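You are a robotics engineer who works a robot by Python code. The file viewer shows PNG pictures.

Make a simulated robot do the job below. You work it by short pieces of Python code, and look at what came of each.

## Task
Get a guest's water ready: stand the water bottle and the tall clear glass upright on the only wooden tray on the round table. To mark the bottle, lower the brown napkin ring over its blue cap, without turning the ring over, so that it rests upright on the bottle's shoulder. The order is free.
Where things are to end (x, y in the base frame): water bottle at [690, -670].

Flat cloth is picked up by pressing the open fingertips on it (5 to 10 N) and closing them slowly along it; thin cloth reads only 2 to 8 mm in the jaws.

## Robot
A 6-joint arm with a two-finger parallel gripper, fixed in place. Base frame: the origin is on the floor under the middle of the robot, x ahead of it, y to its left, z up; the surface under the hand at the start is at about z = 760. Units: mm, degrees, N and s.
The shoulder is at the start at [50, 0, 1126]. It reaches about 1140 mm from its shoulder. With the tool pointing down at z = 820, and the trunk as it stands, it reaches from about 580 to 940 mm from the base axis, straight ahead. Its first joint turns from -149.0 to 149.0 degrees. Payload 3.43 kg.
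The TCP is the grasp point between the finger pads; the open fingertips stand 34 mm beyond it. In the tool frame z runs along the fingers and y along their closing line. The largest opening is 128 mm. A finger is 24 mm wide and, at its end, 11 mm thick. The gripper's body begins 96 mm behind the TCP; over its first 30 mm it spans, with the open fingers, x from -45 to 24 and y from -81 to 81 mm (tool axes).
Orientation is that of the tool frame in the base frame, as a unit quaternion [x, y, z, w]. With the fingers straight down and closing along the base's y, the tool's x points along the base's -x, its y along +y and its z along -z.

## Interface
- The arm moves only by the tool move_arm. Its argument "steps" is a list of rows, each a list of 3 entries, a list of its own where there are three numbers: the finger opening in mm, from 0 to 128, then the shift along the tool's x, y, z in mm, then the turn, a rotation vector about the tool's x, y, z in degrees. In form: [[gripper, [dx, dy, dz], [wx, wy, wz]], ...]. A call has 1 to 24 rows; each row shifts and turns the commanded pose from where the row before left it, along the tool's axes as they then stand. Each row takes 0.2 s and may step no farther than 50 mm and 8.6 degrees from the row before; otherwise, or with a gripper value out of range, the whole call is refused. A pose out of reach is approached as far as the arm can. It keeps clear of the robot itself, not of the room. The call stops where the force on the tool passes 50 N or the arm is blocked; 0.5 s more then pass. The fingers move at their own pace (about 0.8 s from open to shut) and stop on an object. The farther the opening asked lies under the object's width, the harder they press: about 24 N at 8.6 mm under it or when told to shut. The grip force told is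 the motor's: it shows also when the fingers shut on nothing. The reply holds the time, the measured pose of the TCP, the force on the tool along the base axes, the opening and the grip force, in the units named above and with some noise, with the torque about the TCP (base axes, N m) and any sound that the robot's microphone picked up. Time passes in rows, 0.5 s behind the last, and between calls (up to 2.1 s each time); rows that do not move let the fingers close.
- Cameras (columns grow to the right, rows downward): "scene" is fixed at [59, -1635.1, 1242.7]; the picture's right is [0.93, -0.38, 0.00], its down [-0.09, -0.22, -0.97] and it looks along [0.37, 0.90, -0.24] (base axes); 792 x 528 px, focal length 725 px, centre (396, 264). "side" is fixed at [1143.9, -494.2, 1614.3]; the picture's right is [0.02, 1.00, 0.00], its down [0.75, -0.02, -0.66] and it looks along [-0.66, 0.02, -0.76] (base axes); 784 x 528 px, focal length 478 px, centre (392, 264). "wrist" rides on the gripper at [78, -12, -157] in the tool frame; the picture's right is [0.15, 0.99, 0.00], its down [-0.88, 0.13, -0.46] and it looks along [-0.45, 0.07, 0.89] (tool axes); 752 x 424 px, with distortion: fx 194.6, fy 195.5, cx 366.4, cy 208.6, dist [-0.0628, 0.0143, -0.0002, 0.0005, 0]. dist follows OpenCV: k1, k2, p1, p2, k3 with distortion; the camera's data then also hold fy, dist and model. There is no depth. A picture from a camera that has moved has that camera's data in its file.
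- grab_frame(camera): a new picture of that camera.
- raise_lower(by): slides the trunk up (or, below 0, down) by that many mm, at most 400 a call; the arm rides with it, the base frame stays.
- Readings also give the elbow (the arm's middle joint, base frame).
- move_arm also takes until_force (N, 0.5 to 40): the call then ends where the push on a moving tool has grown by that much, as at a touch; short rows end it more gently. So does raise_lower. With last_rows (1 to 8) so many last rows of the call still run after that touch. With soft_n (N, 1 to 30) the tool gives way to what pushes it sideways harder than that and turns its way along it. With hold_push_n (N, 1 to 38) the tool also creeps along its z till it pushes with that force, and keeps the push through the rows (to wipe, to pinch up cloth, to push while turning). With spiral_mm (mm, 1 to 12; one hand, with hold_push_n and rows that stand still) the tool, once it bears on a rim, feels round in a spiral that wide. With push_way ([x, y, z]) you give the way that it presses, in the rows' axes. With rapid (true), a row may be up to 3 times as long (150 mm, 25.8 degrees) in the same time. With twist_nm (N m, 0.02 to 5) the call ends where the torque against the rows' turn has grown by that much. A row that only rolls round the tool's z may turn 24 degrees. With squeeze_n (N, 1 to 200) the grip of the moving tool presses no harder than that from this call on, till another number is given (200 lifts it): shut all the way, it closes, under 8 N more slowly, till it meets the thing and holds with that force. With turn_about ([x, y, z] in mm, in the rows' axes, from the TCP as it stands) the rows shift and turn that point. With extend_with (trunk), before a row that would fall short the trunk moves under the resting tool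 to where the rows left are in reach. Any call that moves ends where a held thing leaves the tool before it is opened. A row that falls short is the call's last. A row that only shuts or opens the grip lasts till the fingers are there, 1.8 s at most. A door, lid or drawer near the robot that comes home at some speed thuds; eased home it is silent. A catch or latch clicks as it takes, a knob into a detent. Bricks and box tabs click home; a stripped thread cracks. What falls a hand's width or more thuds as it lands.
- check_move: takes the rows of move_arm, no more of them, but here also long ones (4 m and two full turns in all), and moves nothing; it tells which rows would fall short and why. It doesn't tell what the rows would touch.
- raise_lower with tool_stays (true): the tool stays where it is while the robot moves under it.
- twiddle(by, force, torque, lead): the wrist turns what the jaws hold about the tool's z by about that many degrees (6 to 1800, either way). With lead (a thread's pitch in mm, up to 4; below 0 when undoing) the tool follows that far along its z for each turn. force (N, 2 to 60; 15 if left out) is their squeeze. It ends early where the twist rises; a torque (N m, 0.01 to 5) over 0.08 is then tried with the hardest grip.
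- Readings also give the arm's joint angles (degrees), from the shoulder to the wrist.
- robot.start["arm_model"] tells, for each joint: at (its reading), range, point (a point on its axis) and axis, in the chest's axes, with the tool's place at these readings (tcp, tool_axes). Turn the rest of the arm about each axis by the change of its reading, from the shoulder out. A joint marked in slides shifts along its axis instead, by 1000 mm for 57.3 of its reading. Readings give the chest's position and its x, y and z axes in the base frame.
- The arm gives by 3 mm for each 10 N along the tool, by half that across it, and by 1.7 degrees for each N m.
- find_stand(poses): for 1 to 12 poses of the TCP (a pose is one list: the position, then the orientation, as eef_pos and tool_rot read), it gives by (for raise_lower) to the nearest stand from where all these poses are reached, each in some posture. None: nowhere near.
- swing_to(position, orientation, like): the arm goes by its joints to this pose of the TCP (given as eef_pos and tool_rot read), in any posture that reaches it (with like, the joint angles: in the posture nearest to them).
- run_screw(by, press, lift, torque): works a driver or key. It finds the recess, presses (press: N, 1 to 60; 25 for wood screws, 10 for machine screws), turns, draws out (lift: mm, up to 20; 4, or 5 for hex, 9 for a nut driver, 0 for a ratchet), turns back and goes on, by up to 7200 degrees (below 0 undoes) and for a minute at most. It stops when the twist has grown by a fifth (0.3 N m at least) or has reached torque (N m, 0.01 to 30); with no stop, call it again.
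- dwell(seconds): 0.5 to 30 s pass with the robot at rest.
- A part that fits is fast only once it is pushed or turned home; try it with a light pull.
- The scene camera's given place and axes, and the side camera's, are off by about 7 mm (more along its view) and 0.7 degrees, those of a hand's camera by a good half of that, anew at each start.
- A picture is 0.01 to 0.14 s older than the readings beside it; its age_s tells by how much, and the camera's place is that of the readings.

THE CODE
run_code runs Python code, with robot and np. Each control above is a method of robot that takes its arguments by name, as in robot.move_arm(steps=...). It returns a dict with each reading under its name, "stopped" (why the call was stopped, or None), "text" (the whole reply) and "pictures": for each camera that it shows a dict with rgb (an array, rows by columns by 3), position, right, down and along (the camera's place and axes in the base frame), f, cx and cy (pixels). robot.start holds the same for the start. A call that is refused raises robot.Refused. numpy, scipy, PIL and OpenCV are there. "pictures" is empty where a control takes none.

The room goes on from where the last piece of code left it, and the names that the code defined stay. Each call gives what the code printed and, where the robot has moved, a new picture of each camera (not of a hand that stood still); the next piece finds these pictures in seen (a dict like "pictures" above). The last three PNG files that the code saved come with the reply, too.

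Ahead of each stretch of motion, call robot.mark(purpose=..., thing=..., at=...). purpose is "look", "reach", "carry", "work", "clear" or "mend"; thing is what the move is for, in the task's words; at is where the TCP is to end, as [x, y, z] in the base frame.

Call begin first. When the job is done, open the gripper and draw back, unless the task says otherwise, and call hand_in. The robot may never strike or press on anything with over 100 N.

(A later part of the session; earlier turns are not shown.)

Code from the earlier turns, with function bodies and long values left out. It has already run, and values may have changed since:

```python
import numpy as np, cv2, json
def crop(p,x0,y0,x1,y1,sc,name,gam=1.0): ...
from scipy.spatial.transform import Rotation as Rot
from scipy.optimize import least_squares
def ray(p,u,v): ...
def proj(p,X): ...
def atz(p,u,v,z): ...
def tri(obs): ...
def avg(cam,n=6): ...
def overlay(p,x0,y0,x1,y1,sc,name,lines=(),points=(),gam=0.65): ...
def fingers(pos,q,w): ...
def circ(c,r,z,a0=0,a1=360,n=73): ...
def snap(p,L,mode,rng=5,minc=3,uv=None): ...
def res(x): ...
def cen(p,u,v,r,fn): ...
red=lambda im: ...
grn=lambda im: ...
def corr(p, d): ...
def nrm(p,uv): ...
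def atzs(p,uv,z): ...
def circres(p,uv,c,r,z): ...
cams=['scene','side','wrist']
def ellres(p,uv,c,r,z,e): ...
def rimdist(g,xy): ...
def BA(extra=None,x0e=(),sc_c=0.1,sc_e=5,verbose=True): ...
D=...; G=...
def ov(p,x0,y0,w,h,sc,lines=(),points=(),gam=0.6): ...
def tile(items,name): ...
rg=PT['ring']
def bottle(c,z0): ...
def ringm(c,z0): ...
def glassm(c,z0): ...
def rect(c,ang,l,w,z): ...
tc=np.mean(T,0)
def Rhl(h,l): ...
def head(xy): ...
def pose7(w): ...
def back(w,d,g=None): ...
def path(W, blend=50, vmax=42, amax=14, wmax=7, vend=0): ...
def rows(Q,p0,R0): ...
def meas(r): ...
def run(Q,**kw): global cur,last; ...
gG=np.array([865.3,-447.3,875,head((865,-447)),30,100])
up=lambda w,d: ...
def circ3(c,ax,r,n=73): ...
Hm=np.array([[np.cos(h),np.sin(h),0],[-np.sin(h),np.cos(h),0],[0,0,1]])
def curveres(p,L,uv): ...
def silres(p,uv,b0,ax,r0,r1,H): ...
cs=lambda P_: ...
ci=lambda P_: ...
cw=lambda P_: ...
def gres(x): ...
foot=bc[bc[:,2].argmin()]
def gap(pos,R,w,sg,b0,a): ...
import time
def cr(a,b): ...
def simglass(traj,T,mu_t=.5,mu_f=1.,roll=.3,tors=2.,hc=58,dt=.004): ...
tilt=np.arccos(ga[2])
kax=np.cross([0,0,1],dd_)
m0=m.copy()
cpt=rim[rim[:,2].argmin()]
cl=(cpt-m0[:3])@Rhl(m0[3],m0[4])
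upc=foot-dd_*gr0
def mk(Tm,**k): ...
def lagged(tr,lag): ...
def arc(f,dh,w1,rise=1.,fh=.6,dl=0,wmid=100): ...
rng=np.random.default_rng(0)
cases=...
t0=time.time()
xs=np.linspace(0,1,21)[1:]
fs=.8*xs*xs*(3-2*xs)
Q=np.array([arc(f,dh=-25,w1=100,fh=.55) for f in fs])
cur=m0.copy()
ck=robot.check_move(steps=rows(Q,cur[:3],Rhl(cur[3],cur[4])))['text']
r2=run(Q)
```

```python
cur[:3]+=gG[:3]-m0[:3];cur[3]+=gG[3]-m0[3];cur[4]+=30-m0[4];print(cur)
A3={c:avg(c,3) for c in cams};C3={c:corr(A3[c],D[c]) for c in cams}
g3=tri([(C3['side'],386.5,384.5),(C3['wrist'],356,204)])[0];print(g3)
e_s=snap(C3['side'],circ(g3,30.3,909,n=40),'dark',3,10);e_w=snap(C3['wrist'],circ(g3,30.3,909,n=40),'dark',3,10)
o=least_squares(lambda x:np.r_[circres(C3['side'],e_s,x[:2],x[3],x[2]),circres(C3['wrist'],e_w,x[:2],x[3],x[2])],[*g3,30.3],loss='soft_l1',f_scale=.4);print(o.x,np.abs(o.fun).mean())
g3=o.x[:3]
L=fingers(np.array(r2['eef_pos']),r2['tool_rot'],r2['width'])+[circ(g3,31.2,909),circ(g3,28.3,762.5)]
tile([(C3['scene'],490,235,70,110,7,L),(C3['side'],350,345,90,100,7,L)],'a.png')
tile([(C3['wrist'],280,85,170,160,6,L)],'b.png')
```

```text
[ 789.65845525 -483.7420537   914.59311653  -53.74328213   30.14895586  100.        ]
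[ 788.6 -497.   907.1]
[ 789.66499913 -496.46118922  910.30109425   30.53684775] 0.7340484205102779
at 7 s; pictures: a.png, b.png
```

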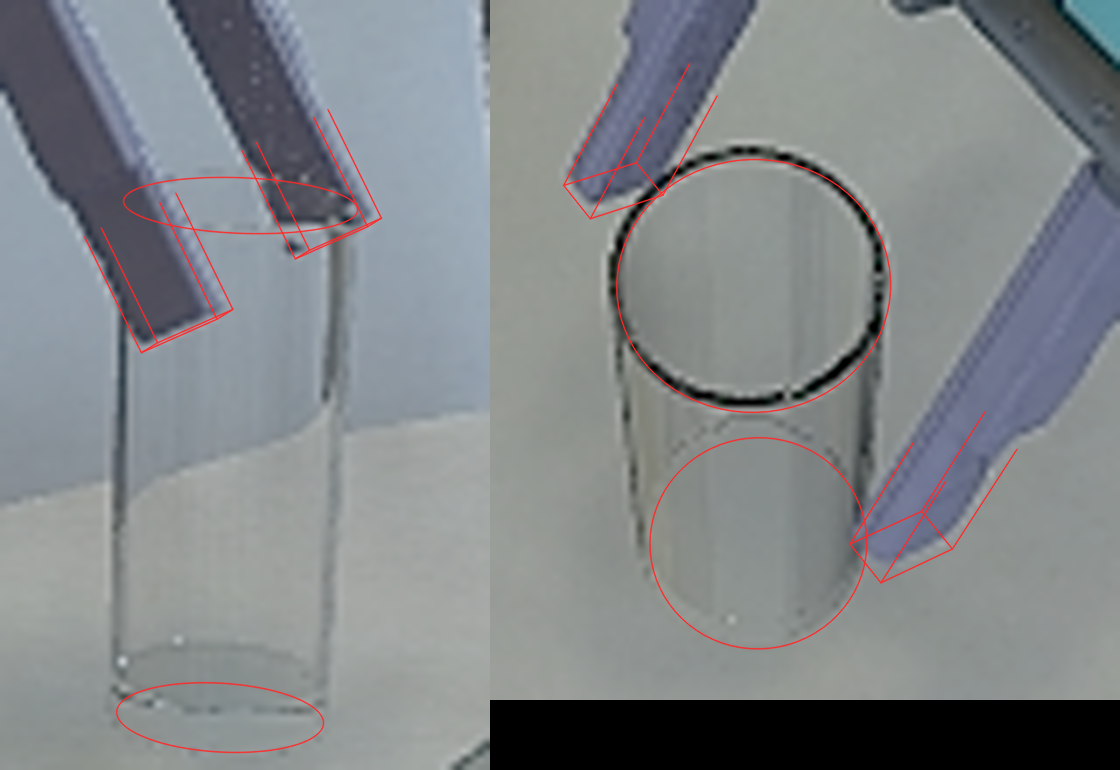

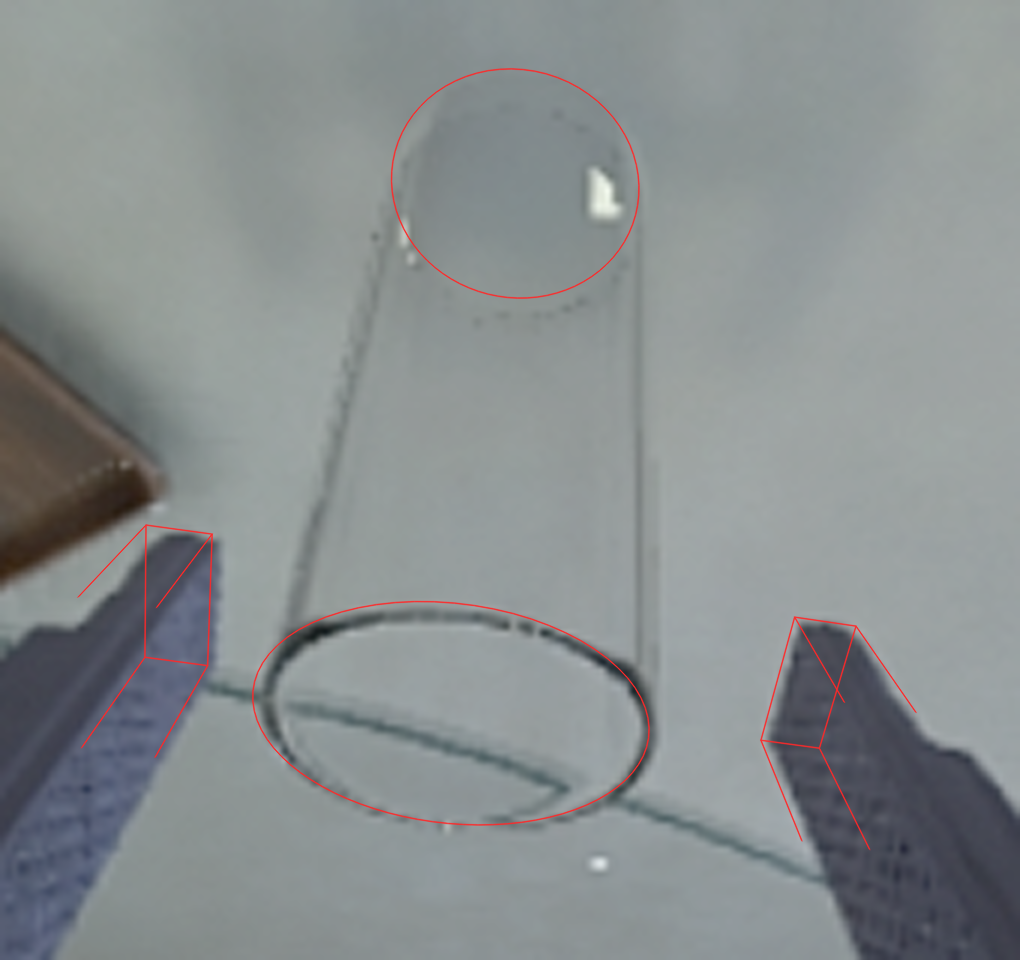

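```python
gG=np.array([790,-495.8,875,cur[3],30,96])
robot.mark(purpose='reach',thing='tall clear glass',at=gG[:3].tolist())
Q=path([cur,gG],amax=6);cl_=gG.copy();cl_[5]=0
Q=np.vstack([Q,cl_])
r3=run(Q,squeeze_n=18)
```

```text
t: 9.9
eef_pos: [788.8, -494.0, 875.5]
tool_rot: [0.437, 0.862, -0.115, 0.23]
force: [-0.6, -0.4, -0.5]
ft_torque: [0.06, -0.01, -0.02]
width: 62.7
grip_force: 16.7
joint angles: [30.7, 87.3, 0.0, 14.7, -13.0, -60.0, 26.9]
elbow: [631.2, -345.9, 1095.6]
joints allow a turn about the tool's z of: [140.0, -200.0]
trunk travel left (down, up): [-601.0, 109.0]
chest position: [-0.6, 1.1, 1125.1]
chest axes: [[1.0, 0.0, 0.0001], [0.0, 1.0, 0.0], [-0.0001, 0.0, 1.0]]
aim [ 790.  -495.8  875.   -53.7   30.     0. ] measured [ 788.8 -494.   875.5  -53.7   29.8   62.7] roll 0.16 stopped None
at 10 s; pictures: scene, wrist, side
```

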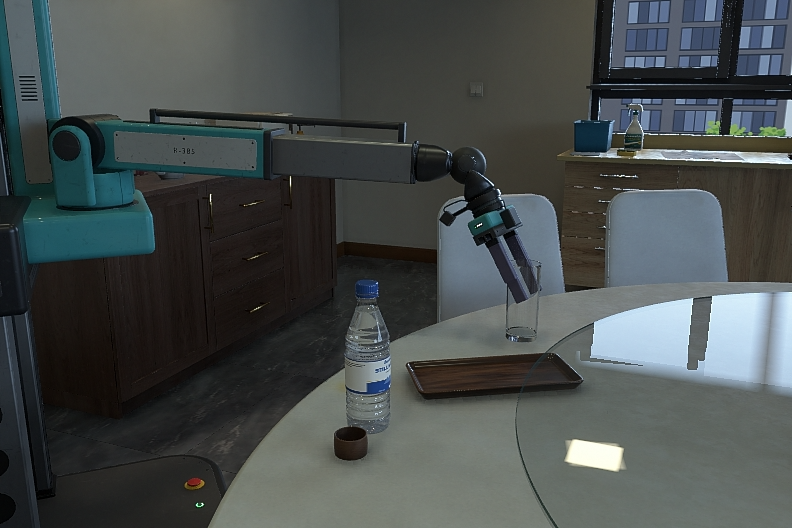

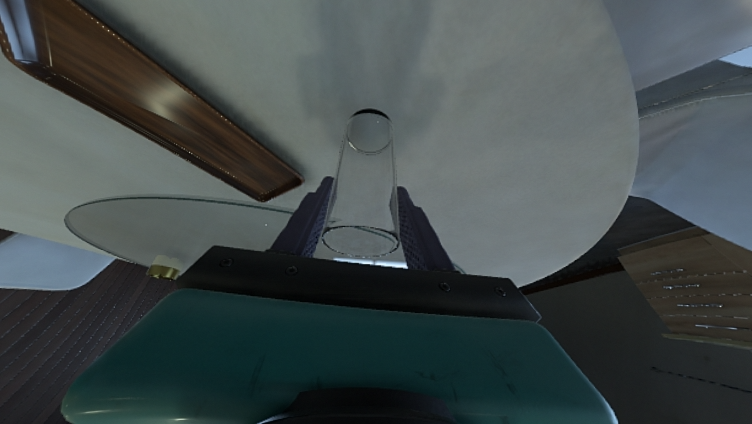

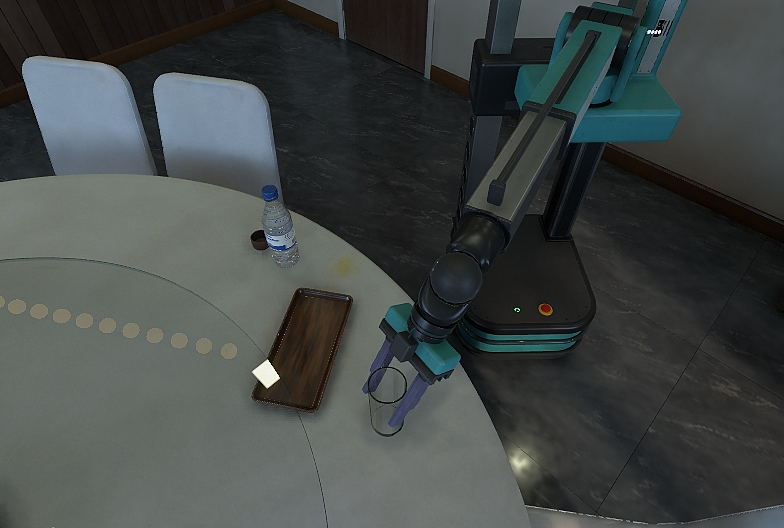

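```python
A4={c:avg(c,3) for c in cams};C4={c:corr(A4[c],D[c]) for c in cams}
L=[circ(g3,31.2,909),circ(g3,28.3,762.5)]
tile([(C4['scene'],490,240,70,110,7,L),(C4['side'],350,345,90,100,7,L)],'a.png')
tile([(C4['wrist'],280,95,170,170,6,L)],'b.png')
```

```text
at 10 s; pictures: a.png, b.png
```

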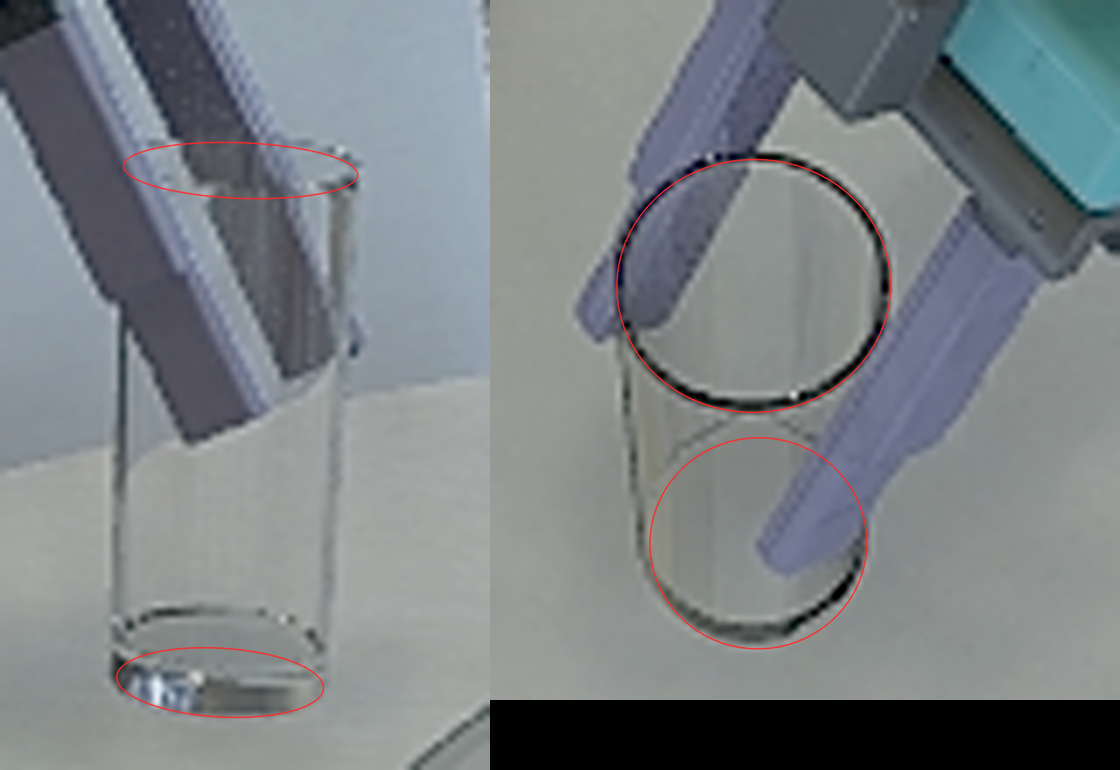

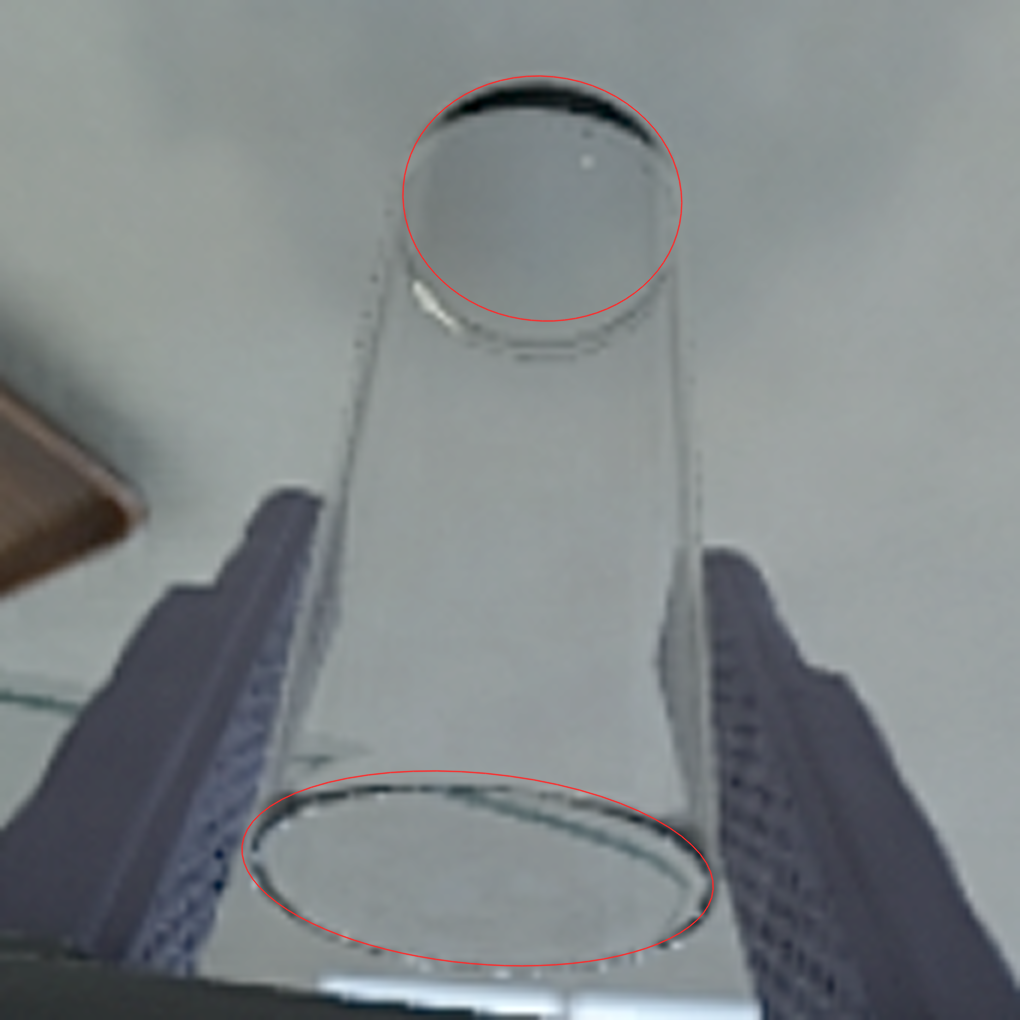

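```python
gP=np.array([559,-644,881,-53.7,30,0])
robot.mark(purpose='carry',thing='tall clear glass',at=gP[:3].tolist())
Q=path([cur,up(cur,65),up(gP,62),up(gP,17)],blend=[45,35],vmax=34,amax=8);print(len(Q))
r4=run(Q)
```

```text
15
t: 13.3
eef_pos: [557.6, -644.4, 897.9]
tool_rot: [0.437, 0.862, -0.115, 0.23]
force: [0.0, 0.2, -2.9]
ft_torque: [0.01, 0.04, -0.03]
width: 62.5
grip_force: 16.8
joint angles: [51.4, 88.8, 0.0, 10.1, -1.3, -58.9, 2.7]
elbow: [422.1, -466.0, 1112.8]
joints allow a turn about the tool's z of: [170.0, -170.0]
trunk travel left (down, up): [-601.0, 109.0]
chest position: [-0.5, 0.9, 1125.1]
chest axes: [[1.0, 0.0, 0.0], [0.0, 1.0, 0.0002], [0.0, -0.0002, 1.0]]
aim [ 559.  -644.   898.   -53.7   30.     0. ] measured [ 557.6 -644.4  897.9  -53.7   29.8   62.5] roll 0.16 stopped None
at 13 s; pictures: scene, wrist, side
```

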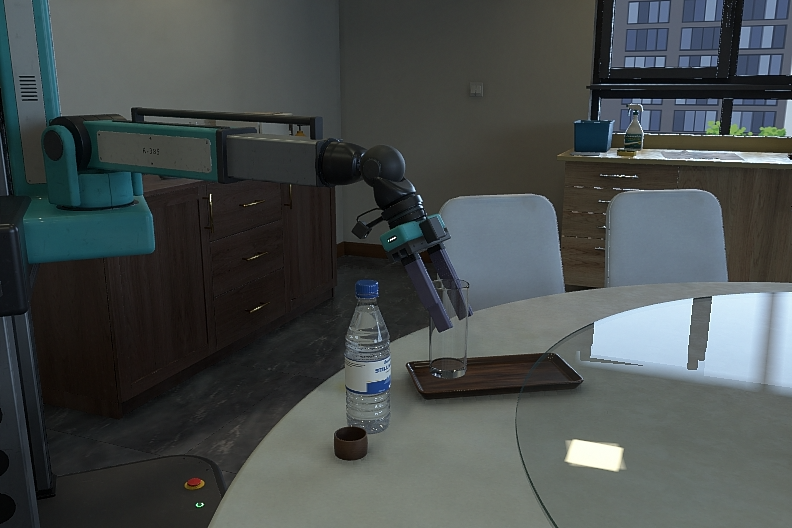

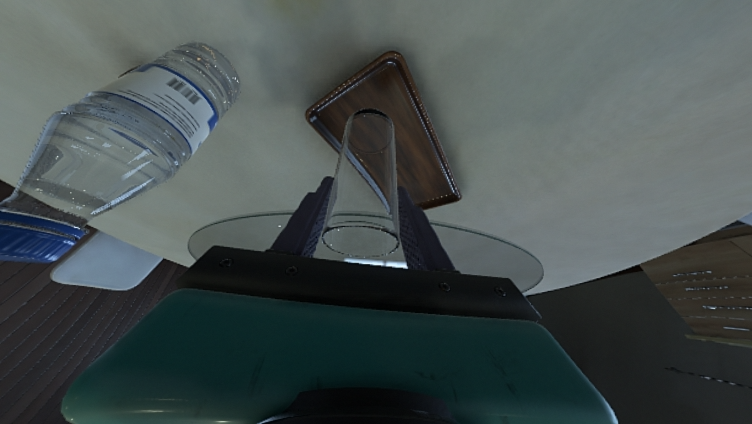

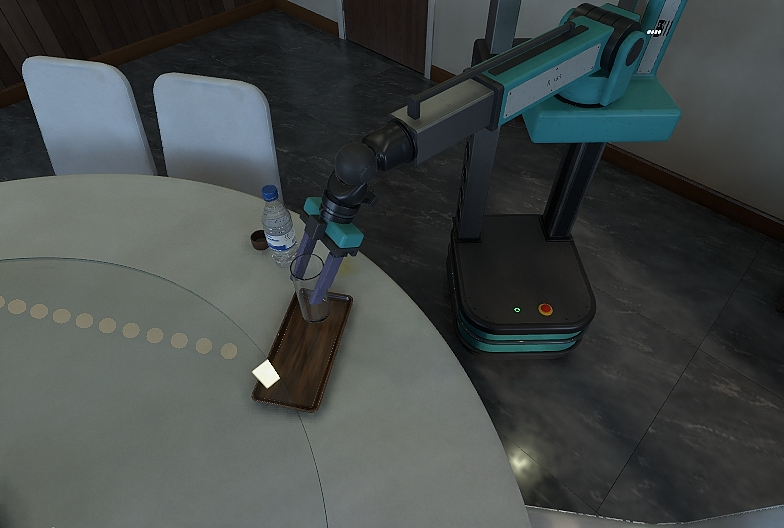

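```python
A5={c:avg(c,3) for c in cams}
Q=np.array([up(cur,-d) for d in [4,8,11,13,15,17,19,21,23,25]])
r5=run(Q,until_force=2.5)
```

```text
t: 15.4
eef_pos: [559.0, -644.6, 881.9]
tool_rot: [0.437, 0.862, -0.115, 0.229]
force: [0.1, -0.2, -2.8]
ft_torque: [0.01, 0.01, 0.01]
width: 62.5
grip_force: 16.1
joint angles: [51.3, 87.5, 0.0, 10.3, -1.4, -57.6, 2.9]
elbow: [422.8, -466.2, 1098.3]
joints allow a turn about the tool's z of: [170.0, -170.0]
trunk travel left (down, up): [-601.0, 109.0]
chest position: [-0.5, 0.9, 1125.0]
chest axes: [[1.0, 0.0, 0.0], [0.0, 1.0, 0.0002], [0.0, -0.0002, 1.0]]
stopped in row 8: the force on the tool changed by as much as was asked; the commanded pose now lies on the row's line, as far along as the tool got
aim [ 559.  -644.   873.   -53.7   30.     0. ] measured [ 559.  -644.6  881.9  -53.7   29.7   62.5] roll 0.11 stopped stopped in row 8: the force on the tool changed by as much as was asked; the commanded pose now lies on the row's line, as far along as the tool got
at 15 s; pictures: scene, wrist, side
```

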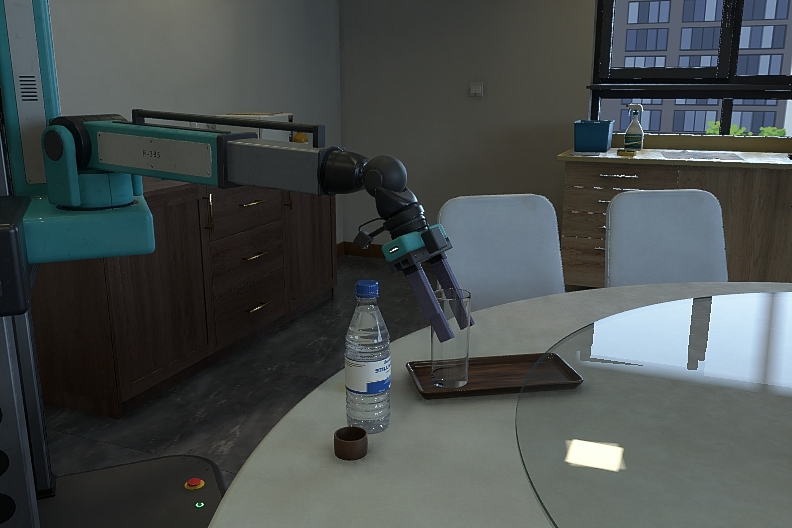

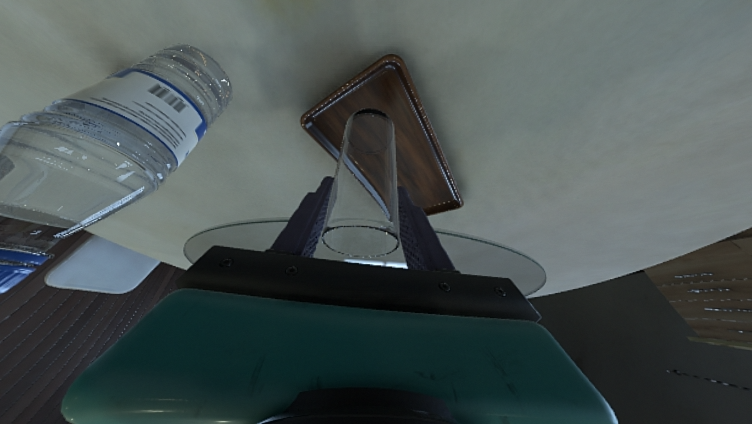

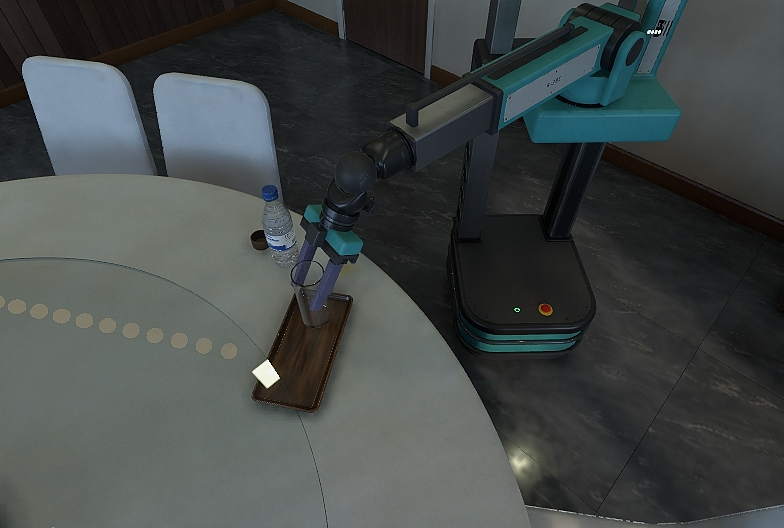

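```python
cur[:2]=[559,-644];cur[2]=881.6
def boxpts(x0,x1,y0,y1,z0,z1,st=6):
    g=np.stack(np.meshgrid(*[np.linspace(a,b,int(abs(b-a)/st)+2) for a,b in((x0,x1),(y0,y1),(z0,z1))]),-1).reshape(-1,3);return g
def hand(w):
    return np.vstack([boxpts(-12,12,s_*w/2,s_*(w/2+11),-10,34) for s_ in(1,-1)]+[boxpts(-14,14,s_*w/2,s_*(w/2+17),-96,-10) for s_ in(1,-1)]+[boxpts(-24,24,-81,81,-160,-96,10),boxpts(-45,-20,-16,16,-135,-96),boxpts(60,100,-32,8,-195,-148),boxpts(-36,36,-36,36,-280,-160,12)])
def dcyl(X,c,prof):
    pz,pr=np.array(prof).T;zz=np.linspace(pz[0],pz[-1],60);rr=np.interp(zz,pz,pr)
    r=np.hypot(X[:,0]-c[0],X[:,1]-c[1]);return np.hypot(np.maximum(r[:,None]-rr,0),X[:,2:3]-zz).min()
bprof=lambda z0:[(z0,32.5),(z0+132,32.5),(z0+188,16),(z0+215,16.5)]
gprof=lambda z0:[(z0,29),(z0+147,31.5)]
def clear(Q,obs):
    for q in Q:
        X=q[:3]+hand(max(q[5],45))@Rhl(q[3],q[4]).T
        print(q.round(0),{n:round(dcyl(X,c,p)) for n,(c,p) in obs.items()},'zmin',round(X[:,2].min(),1))
gF=np.array([559.5,-645.5])
bG=np.array([387.2,-730.9,868,head((387,-731)),45,128])
op=up(cur,-.8);op[5]=128
Q=path([op,back(op,125),back(bG,150)],blend=50,vmax=36,amax=9)
clear(Q,{'glass':(gF,gprof(768.5)),'bottle':(bG,bprof(762.5))})
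C5={c:corr(A5[c],D[c]) for c in cams}
bottle=lambda c,z0:[circ(c,r,z0+h) for r,h in [(15.3,214.8),(15.5,197.5),(32.3,111.5),(32.3,63.5),(32,15)]]
L=bottle(bG,762.5)+[rect(tc[:2],-12.4,270,130,779),circ(G[:2],G[2],G[3],n=361)]
tile([(C5['wrist'],0,20,560,280,3,L)],'a.png')
```

```text
[ 558. -642.  885.  -54.   30.  128.] {'glass': 32, 'bottle': 77} zmin 849.1
[ 554. -637.  895.  -54.   30.  128.] {'glass': 32, 'bottle': 77} zmin 859.5
[ 548. -629.  912.  -54.   30.  128.] {'glass': 32, 'bottle': 79} zmin 876.6
[ 540. -618.  936.  -54.   30.  128.] {'glass': 32, 'bottle': 83} zmin 900.4
[ 528. -606.  964.  -54.   30.  128.] {'glass': 42, 'bottle': 87} zmin 928.3
[ 502. -601.  983.  -55.   32.  128.] {'glass': 52, 'bottle': 78} zmin 947.3
[ 469. -606.  985.  -57.   34.  128.] {'glass': 52, 'bottle': 53} zmin 949.8
[ 437. -613.  982.  -59.   37.  128.] {'glass': 56, 'bottle': 37} zmin 947.6
[ 405. -620.  979.  -61.   40.  128.] {'glass': 68, 'bottle': 41} zmin 945.4
[ 378. -627.  977.  -63.   42.  128.] {'glass': 84, 'bottle': 54} zmin 943.7
[ 359. -631.  975.  -64.   44.  128.] {'glass': 99, 'bottle': 68} zmin 942.5
[ 347. -634.  974.  -65.   45.  128.] {'glass': 109, 'bottle': 77} zmin 941.8
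[ 343. -635.  974.  -65.   45.  128.] {'glass': 113, 'bottle': 80} zmin 941.5
at 15 s; pictures: a.png
```

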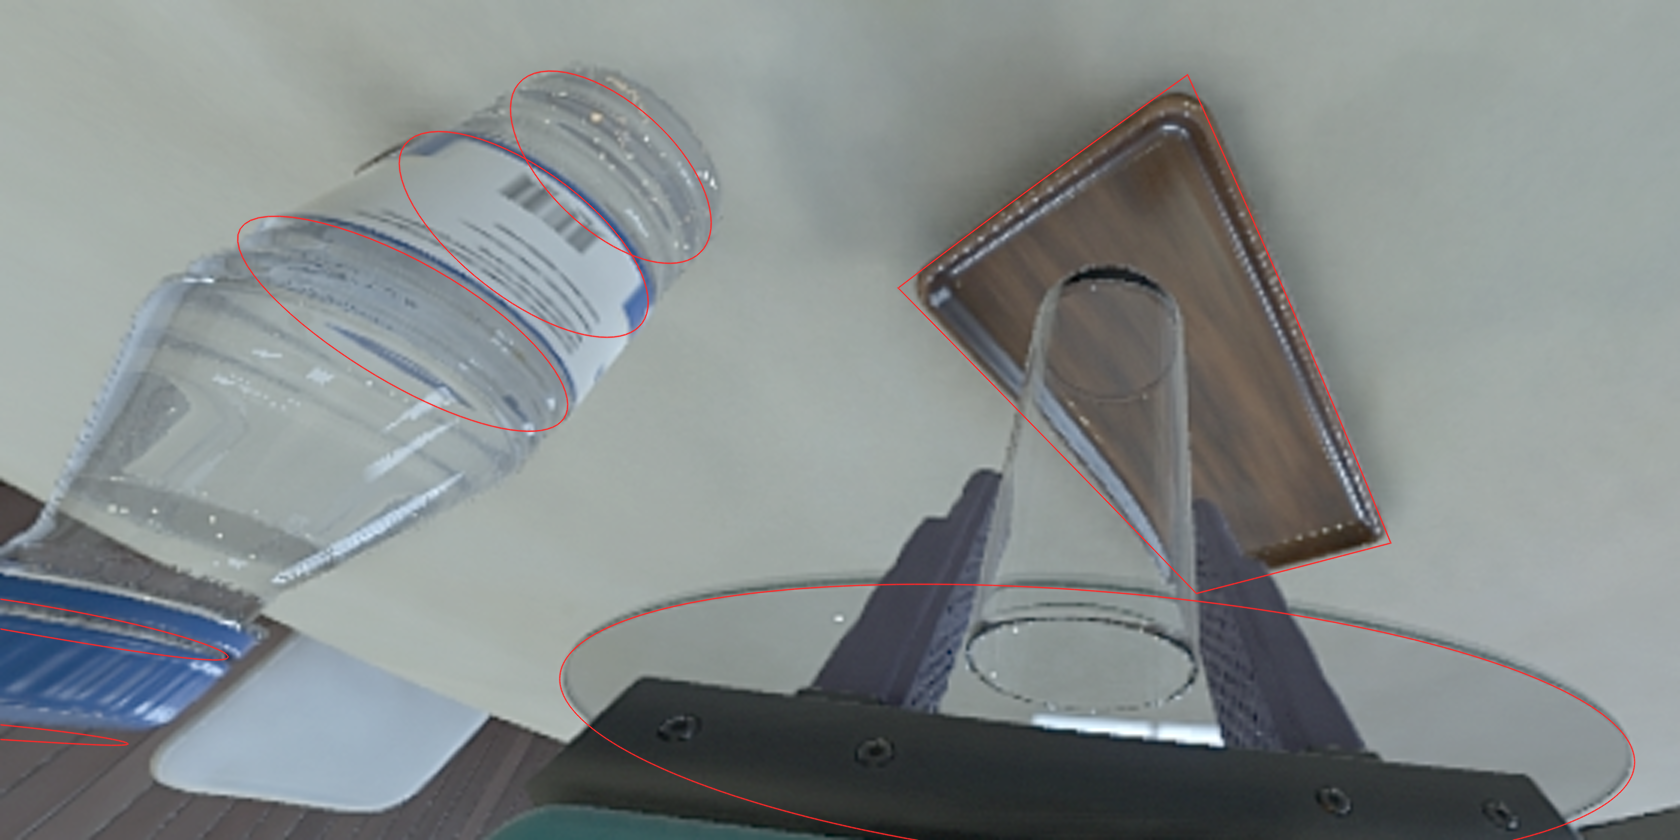

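```python
ret=back(op,140)
robot.mark(purpose='clear',thing='tall clear glass',at=ret[:3].round(1).tolist())
o1=cur.copy();o1[5]=128
r6=run(np.vstack([o1,path([o1,ret],vmax=36,amax=10)]))
assert not r6['stopped']
robot.mark(purpose='reach',thing='water bottle',at=bG[:3].tolist())
r7=run(path([cur,back(bG,150)],vmax=34,amax=9))
```

```text
t: 18.3
eef_pos: [518.5, -584.5, 1000.3]
tool_rot: [0.438, 0.861, -0.115, 0.231]
force: [0.1, 0.1, 0.2]
ft_torque: [-0.01, -0.01, 0.0]
width: 127.6
grip_force: 0.2
joint angles: [51.0, 98.0, 0.0, 6.5, -1.3, -68.2, 3.0]
elbow: [381.0, -410.1, 1200.9]
joints allow a turn about the tool's z of: [170.0, -170.0]
trunk travel left (down, up): [-601.0, 109.0]
chest position: [-0.7, 1.1, 1125.1]
chest axes: [[1.0, 0.0, 0.0001], [0.0, 1.0, 0.0], [-0.0001, 0.0, 1.0]]
aim [ 517.6 -587.6 1002.   -53.7   30.   128. ] measured [ 518.5 -584.5 1000.3  -53.9   29.9  127.6] roll 0.25 stopped None
t: 20.7
eef_pos: [343.3, -636.8, 973.3]
tool_rot: [0.497, 0.779, -0.206, 0.322]
force: [1.2, 0.6, -0.9]
ft_torque: [-0.01, -0.01, 0.0]
width: 127.6
grip_force: 0.0
joint angles: [65.2, 92.4, 0.0, 0.4, -0.1, -47.5, 0.0]
elbow: [228.9, -385.5, 1144.4]
joints allow a turn about the tool's z of: [170.0, -170.0]
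trunk travel left (down, up): [-601.0, 109.0]
chest position: [-0.6, 1.0, 1125.1]
chest axes: [[1.0, 0.0, 0.0], [0.0, 1.0, 0.0001], [0.0, -0.0001, 1.0]]
aim [ 342.8 -634.6  974.1  -65.2   45.   128. ] measured [ 343.3 -636.8  973.3  -65.1   44.9  127.6] roll -0.05 stopped None
at 21 s; pictures: scene, wrist, side
```

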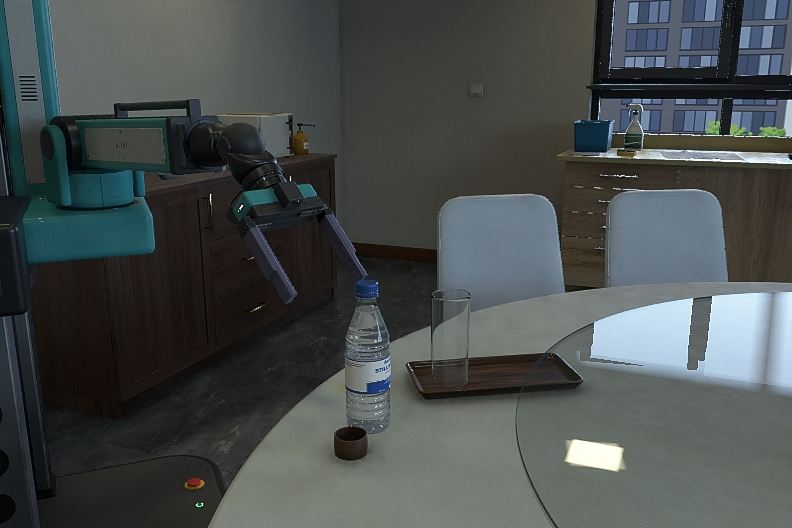

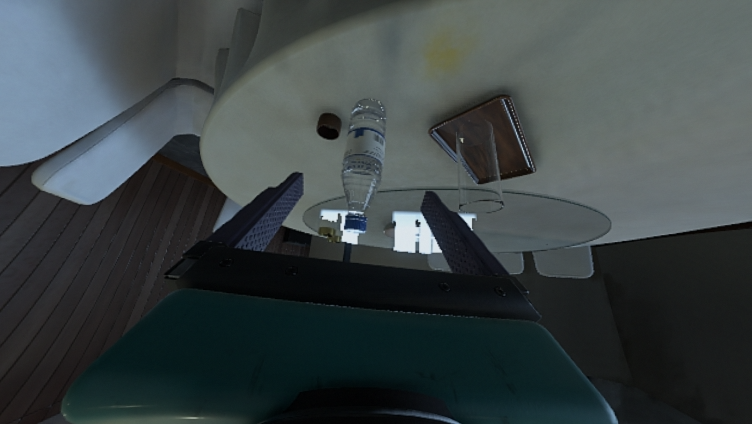

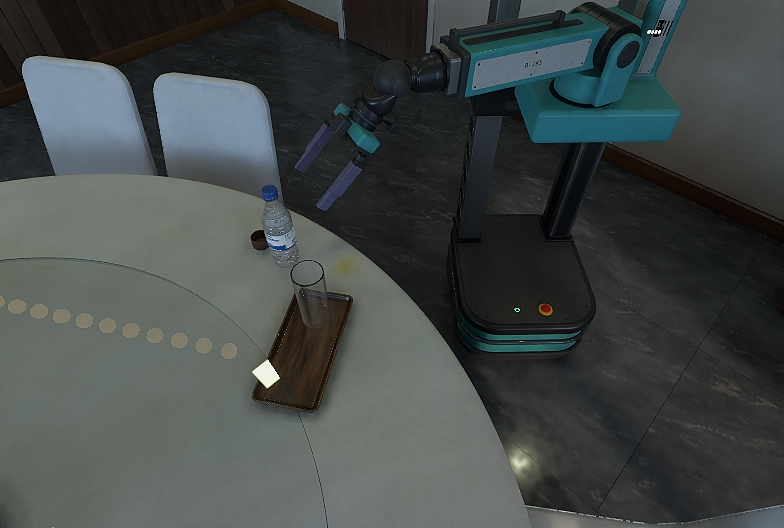

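```python
A7={c:avg(c,4) for c in cams};C7={c:corr(A7[c],D[c]) for c in cams}
ringm=lambda c,z0:[circ(c,21.5,z0),circ(c,21.5,z0+28),circ(c,19.7,z0+28)]
L=bottle(bG,762.5)+ringm(rg,762.5)+[circ(gF,31.2,915.3),circ(G[:2],G[2],G[3],n=361)]
tile([(C7['wrist'],290,85,260,160,6,L)],'a.png')
F=fingers(np.array(r7['eef_pos']),r7['tool_rot'],r7['width'])
tile([(C7['scene'],250,230,130,90,6,F),(C7['side'],280,120,90,100,7,F)],'b.png')
clear([bG],{'glass':(gF,gprof(768.5)),'bottle':(bG,bprof(762.5))})
for hd in (-46,-55,-60,-65):
    bP=np.array([688,-667,874,hd,45,128]);clear([bP,back(bP,60)],{'glass':(gF,gprof(768.5)),'bottle':(bP,bprof(768.5))})
```

```text
[ 387. -731.  868.  -65.   45.  128.] {'glass': 80, 'bottle': 20} zmin 835.5
[ 688 -667  874  -46   45  128] {'glass': 9, 'bottle': 20} zmin 841.5
[ 659. -636.  916.  -46.   45.  128.] {'glass': 8, 'bottle': 32} zmin 883.9
[ 688 -667  874  -55   45  128] {'glass': 1, 'bottle': 20} zmin 841.5
[ 664. -632.  916.  -55.   45.  128.] {'glass': 2, 'bottle': 32} zmin 883.9
[ 688 -667  874  -60   45  128] {'glass': 0, 'bottle': 20} zmin 841.5
[ 667. -630.  916.  -60.   45.  128.] {'glass': 1, 'bottle': 32} zmin 883.9
[ 688 -667  874  -65   45  128] {'glass': 0, 'bottle': 20} zmin 841.5
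[ 670. -629.  916.  -65.   45.  128.] {'glass': 1, 'bottle': 32} zmin 883.9
at 21 s; pictures: a.png, b.png
```

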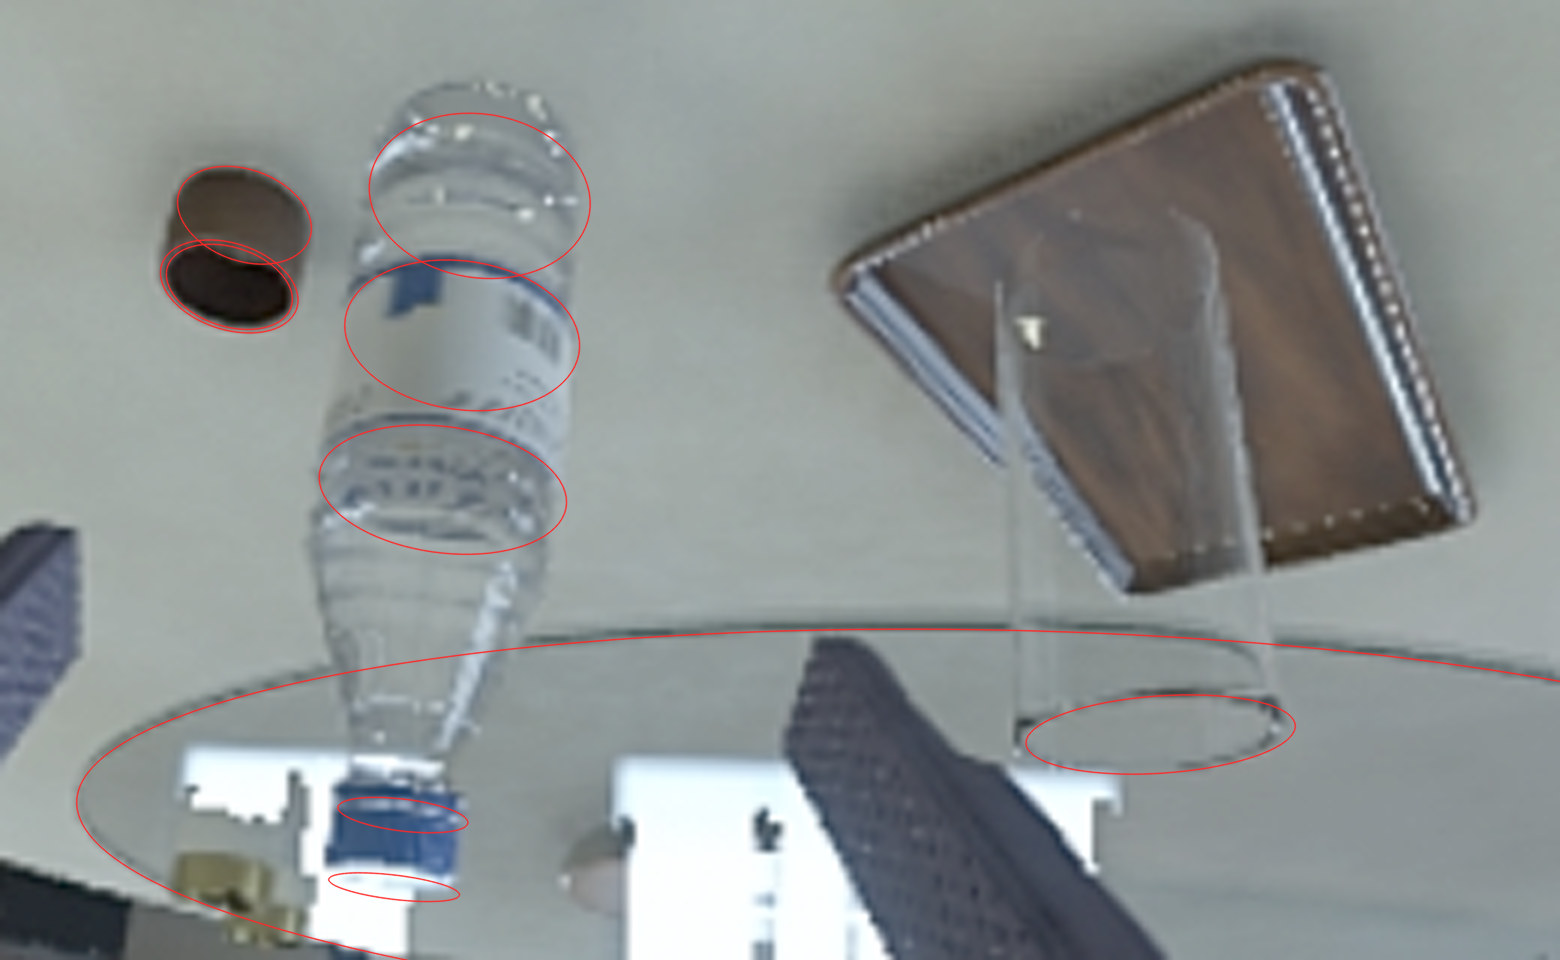

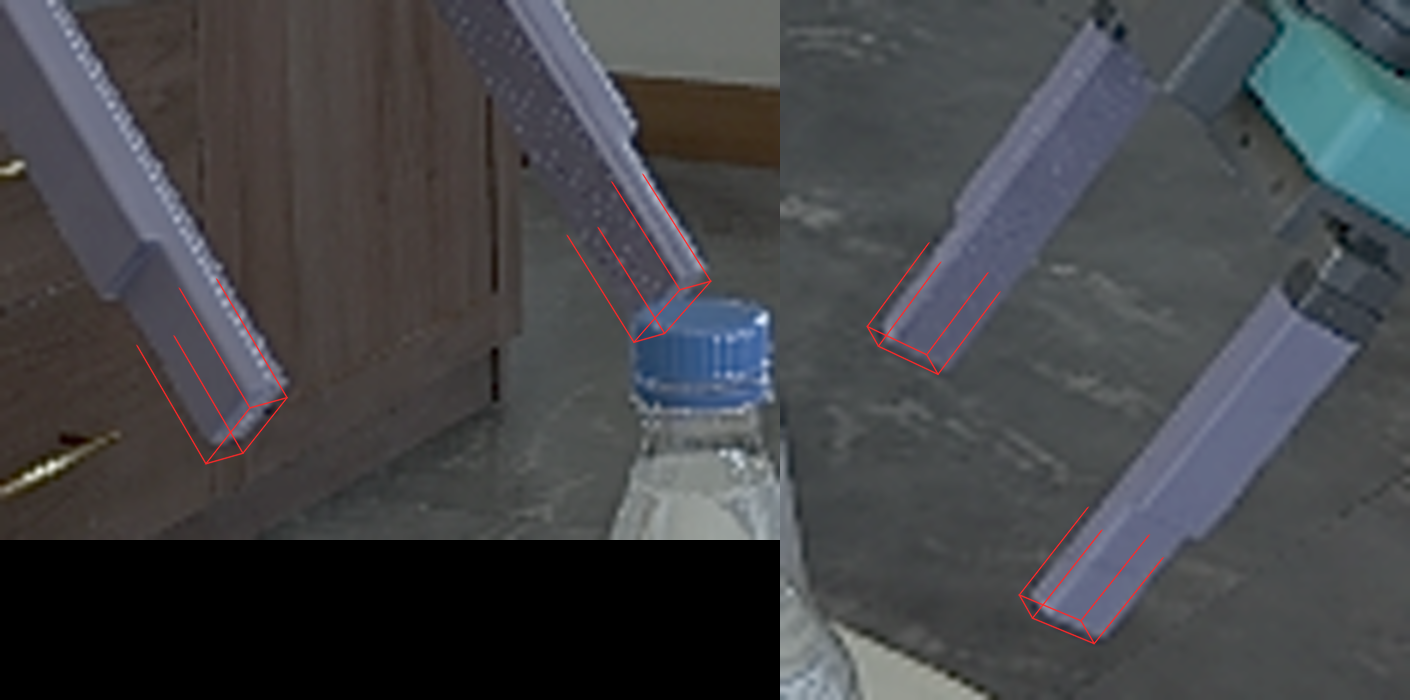

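```python
for z,ln in [(868,45),(878,45),(878,42),(882,40)]:
    print('grasp z',z,'lean',ln)
    for hd in (-30,-38,-46,-55,-65,-75,-85,-95):
        o_=[]
        for w in (64,90,110):
            q=np.array([688,-667,z+6,hd,ln,w],float);X=q[:3]+hand(w)@Rhl(hd,ln).T
            o_.append(round(dcyl(X,gF,gprof(768.5))))
        print('  ',hd,o_,round(dcyl(X,q,bprof(768.5))))
```

```text
grasp z 868 lean 45
   -30 [11, 11, 11] 20
   -38 [9, 9, 9] 20
   -46 [9, 9, 9] 20
   -55 [9, 9, 5] 20
   -65 [9, 9, 6] 20
   -75 [20, 20, 15] 20
   -85 [36, 33, 23] 20
   -95 [50, 37, 27] 20
grasp z 878 lean 45
   -30 [19, 19, 19] 20
   -38 [19, 19, 19] 20
   -46 [19, 18, 16] 20
   -55 [19, 15, 10] 20
   -65 [19, 18, 10] 20
   -75 [26, 25, 15] 20
   -85 [42, 33, 23] 20
   -95 [49, 36, 26] 20
grasp z 878 lean 42
   -30 [23, 23, 23] 14
   -38 [24, 24, 24] 14
   -46 [24, 21, 20] 14
   -55 [24, 18, 14] 14
   -65 [24, 20, 11] 14
   -75 [28, 25, 15] 14
   -85 [43, 33, 23] 14
   -95 [49, 36, 26] 14
grasp z 882 lean 40
   -30 [29, 29, 29] 13
   -38 [31, 31, 31] 13
   -46 [31, 26, 25] 13
   -55 [30, 23, 18] 13
   -65 [31, 22, 15] 13
   -75 [34, 26, 16] 13
   -85 [46, 33, 23] 13
   -95 [49, 36, 26] 13
at 21 s; pictures: none, as the robot has not moved
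```

```python
bG=np.array([386.4,-731.2,871,head((387,-731)),45,128])
robot.mark(purpose='reach',thing='water bottle',at=bG[:3].tolist())
r8=run(path([cur,bG],vmax=24,amax=6))
A8={c:avg(c,3) for c in cams};C8={c:corr(A8[c],D[c]) for c in cams}
L=bottle(bG,762.5)+ringm(rg,762.5)+fingers(np.array(r8['eef_pos']),r8['tool_rot'],r8['width'])
tile([(C8['wrist'],240,70,260,230,5,L)],'a.png')
```

```text
t: 23.3
eef_pos: [387.4, -729.1, 870.5]
tool_rot: [0.498, 0.779, -0.206, 0.32]
force: [0.6, -0.3, 0.4]
ft_torque: [0.01, 0.0, -0.01]
width: 127.6
grip_force: 0.0
joint angles: [65.1, 82.8, 0.0, 6.6, -0.3, -37.9, 0.2]
elbow: [273.4, -480.5, 1059.2]
joints allow a turn about the tool's z of: [170.0, -170.0]
trunk travel left (down, up): [-601.0, 109.0]
chest position: [-0.7, 1.1, 1125.1]
chest axes: [[1.0, 0.0, 0.0002], [0.0, 1.0, 0.0], [-0.0002, 0.0, 1.0]]
aim [ 386.4 -731.2  871.   -65.2   45.   128. ] measured [ 387.4 -729.1  870.5  -65.2   44.7  127.6] roll -0.13 stopped None
at 23 s; pictures: scene, wrist, side, a.png
```

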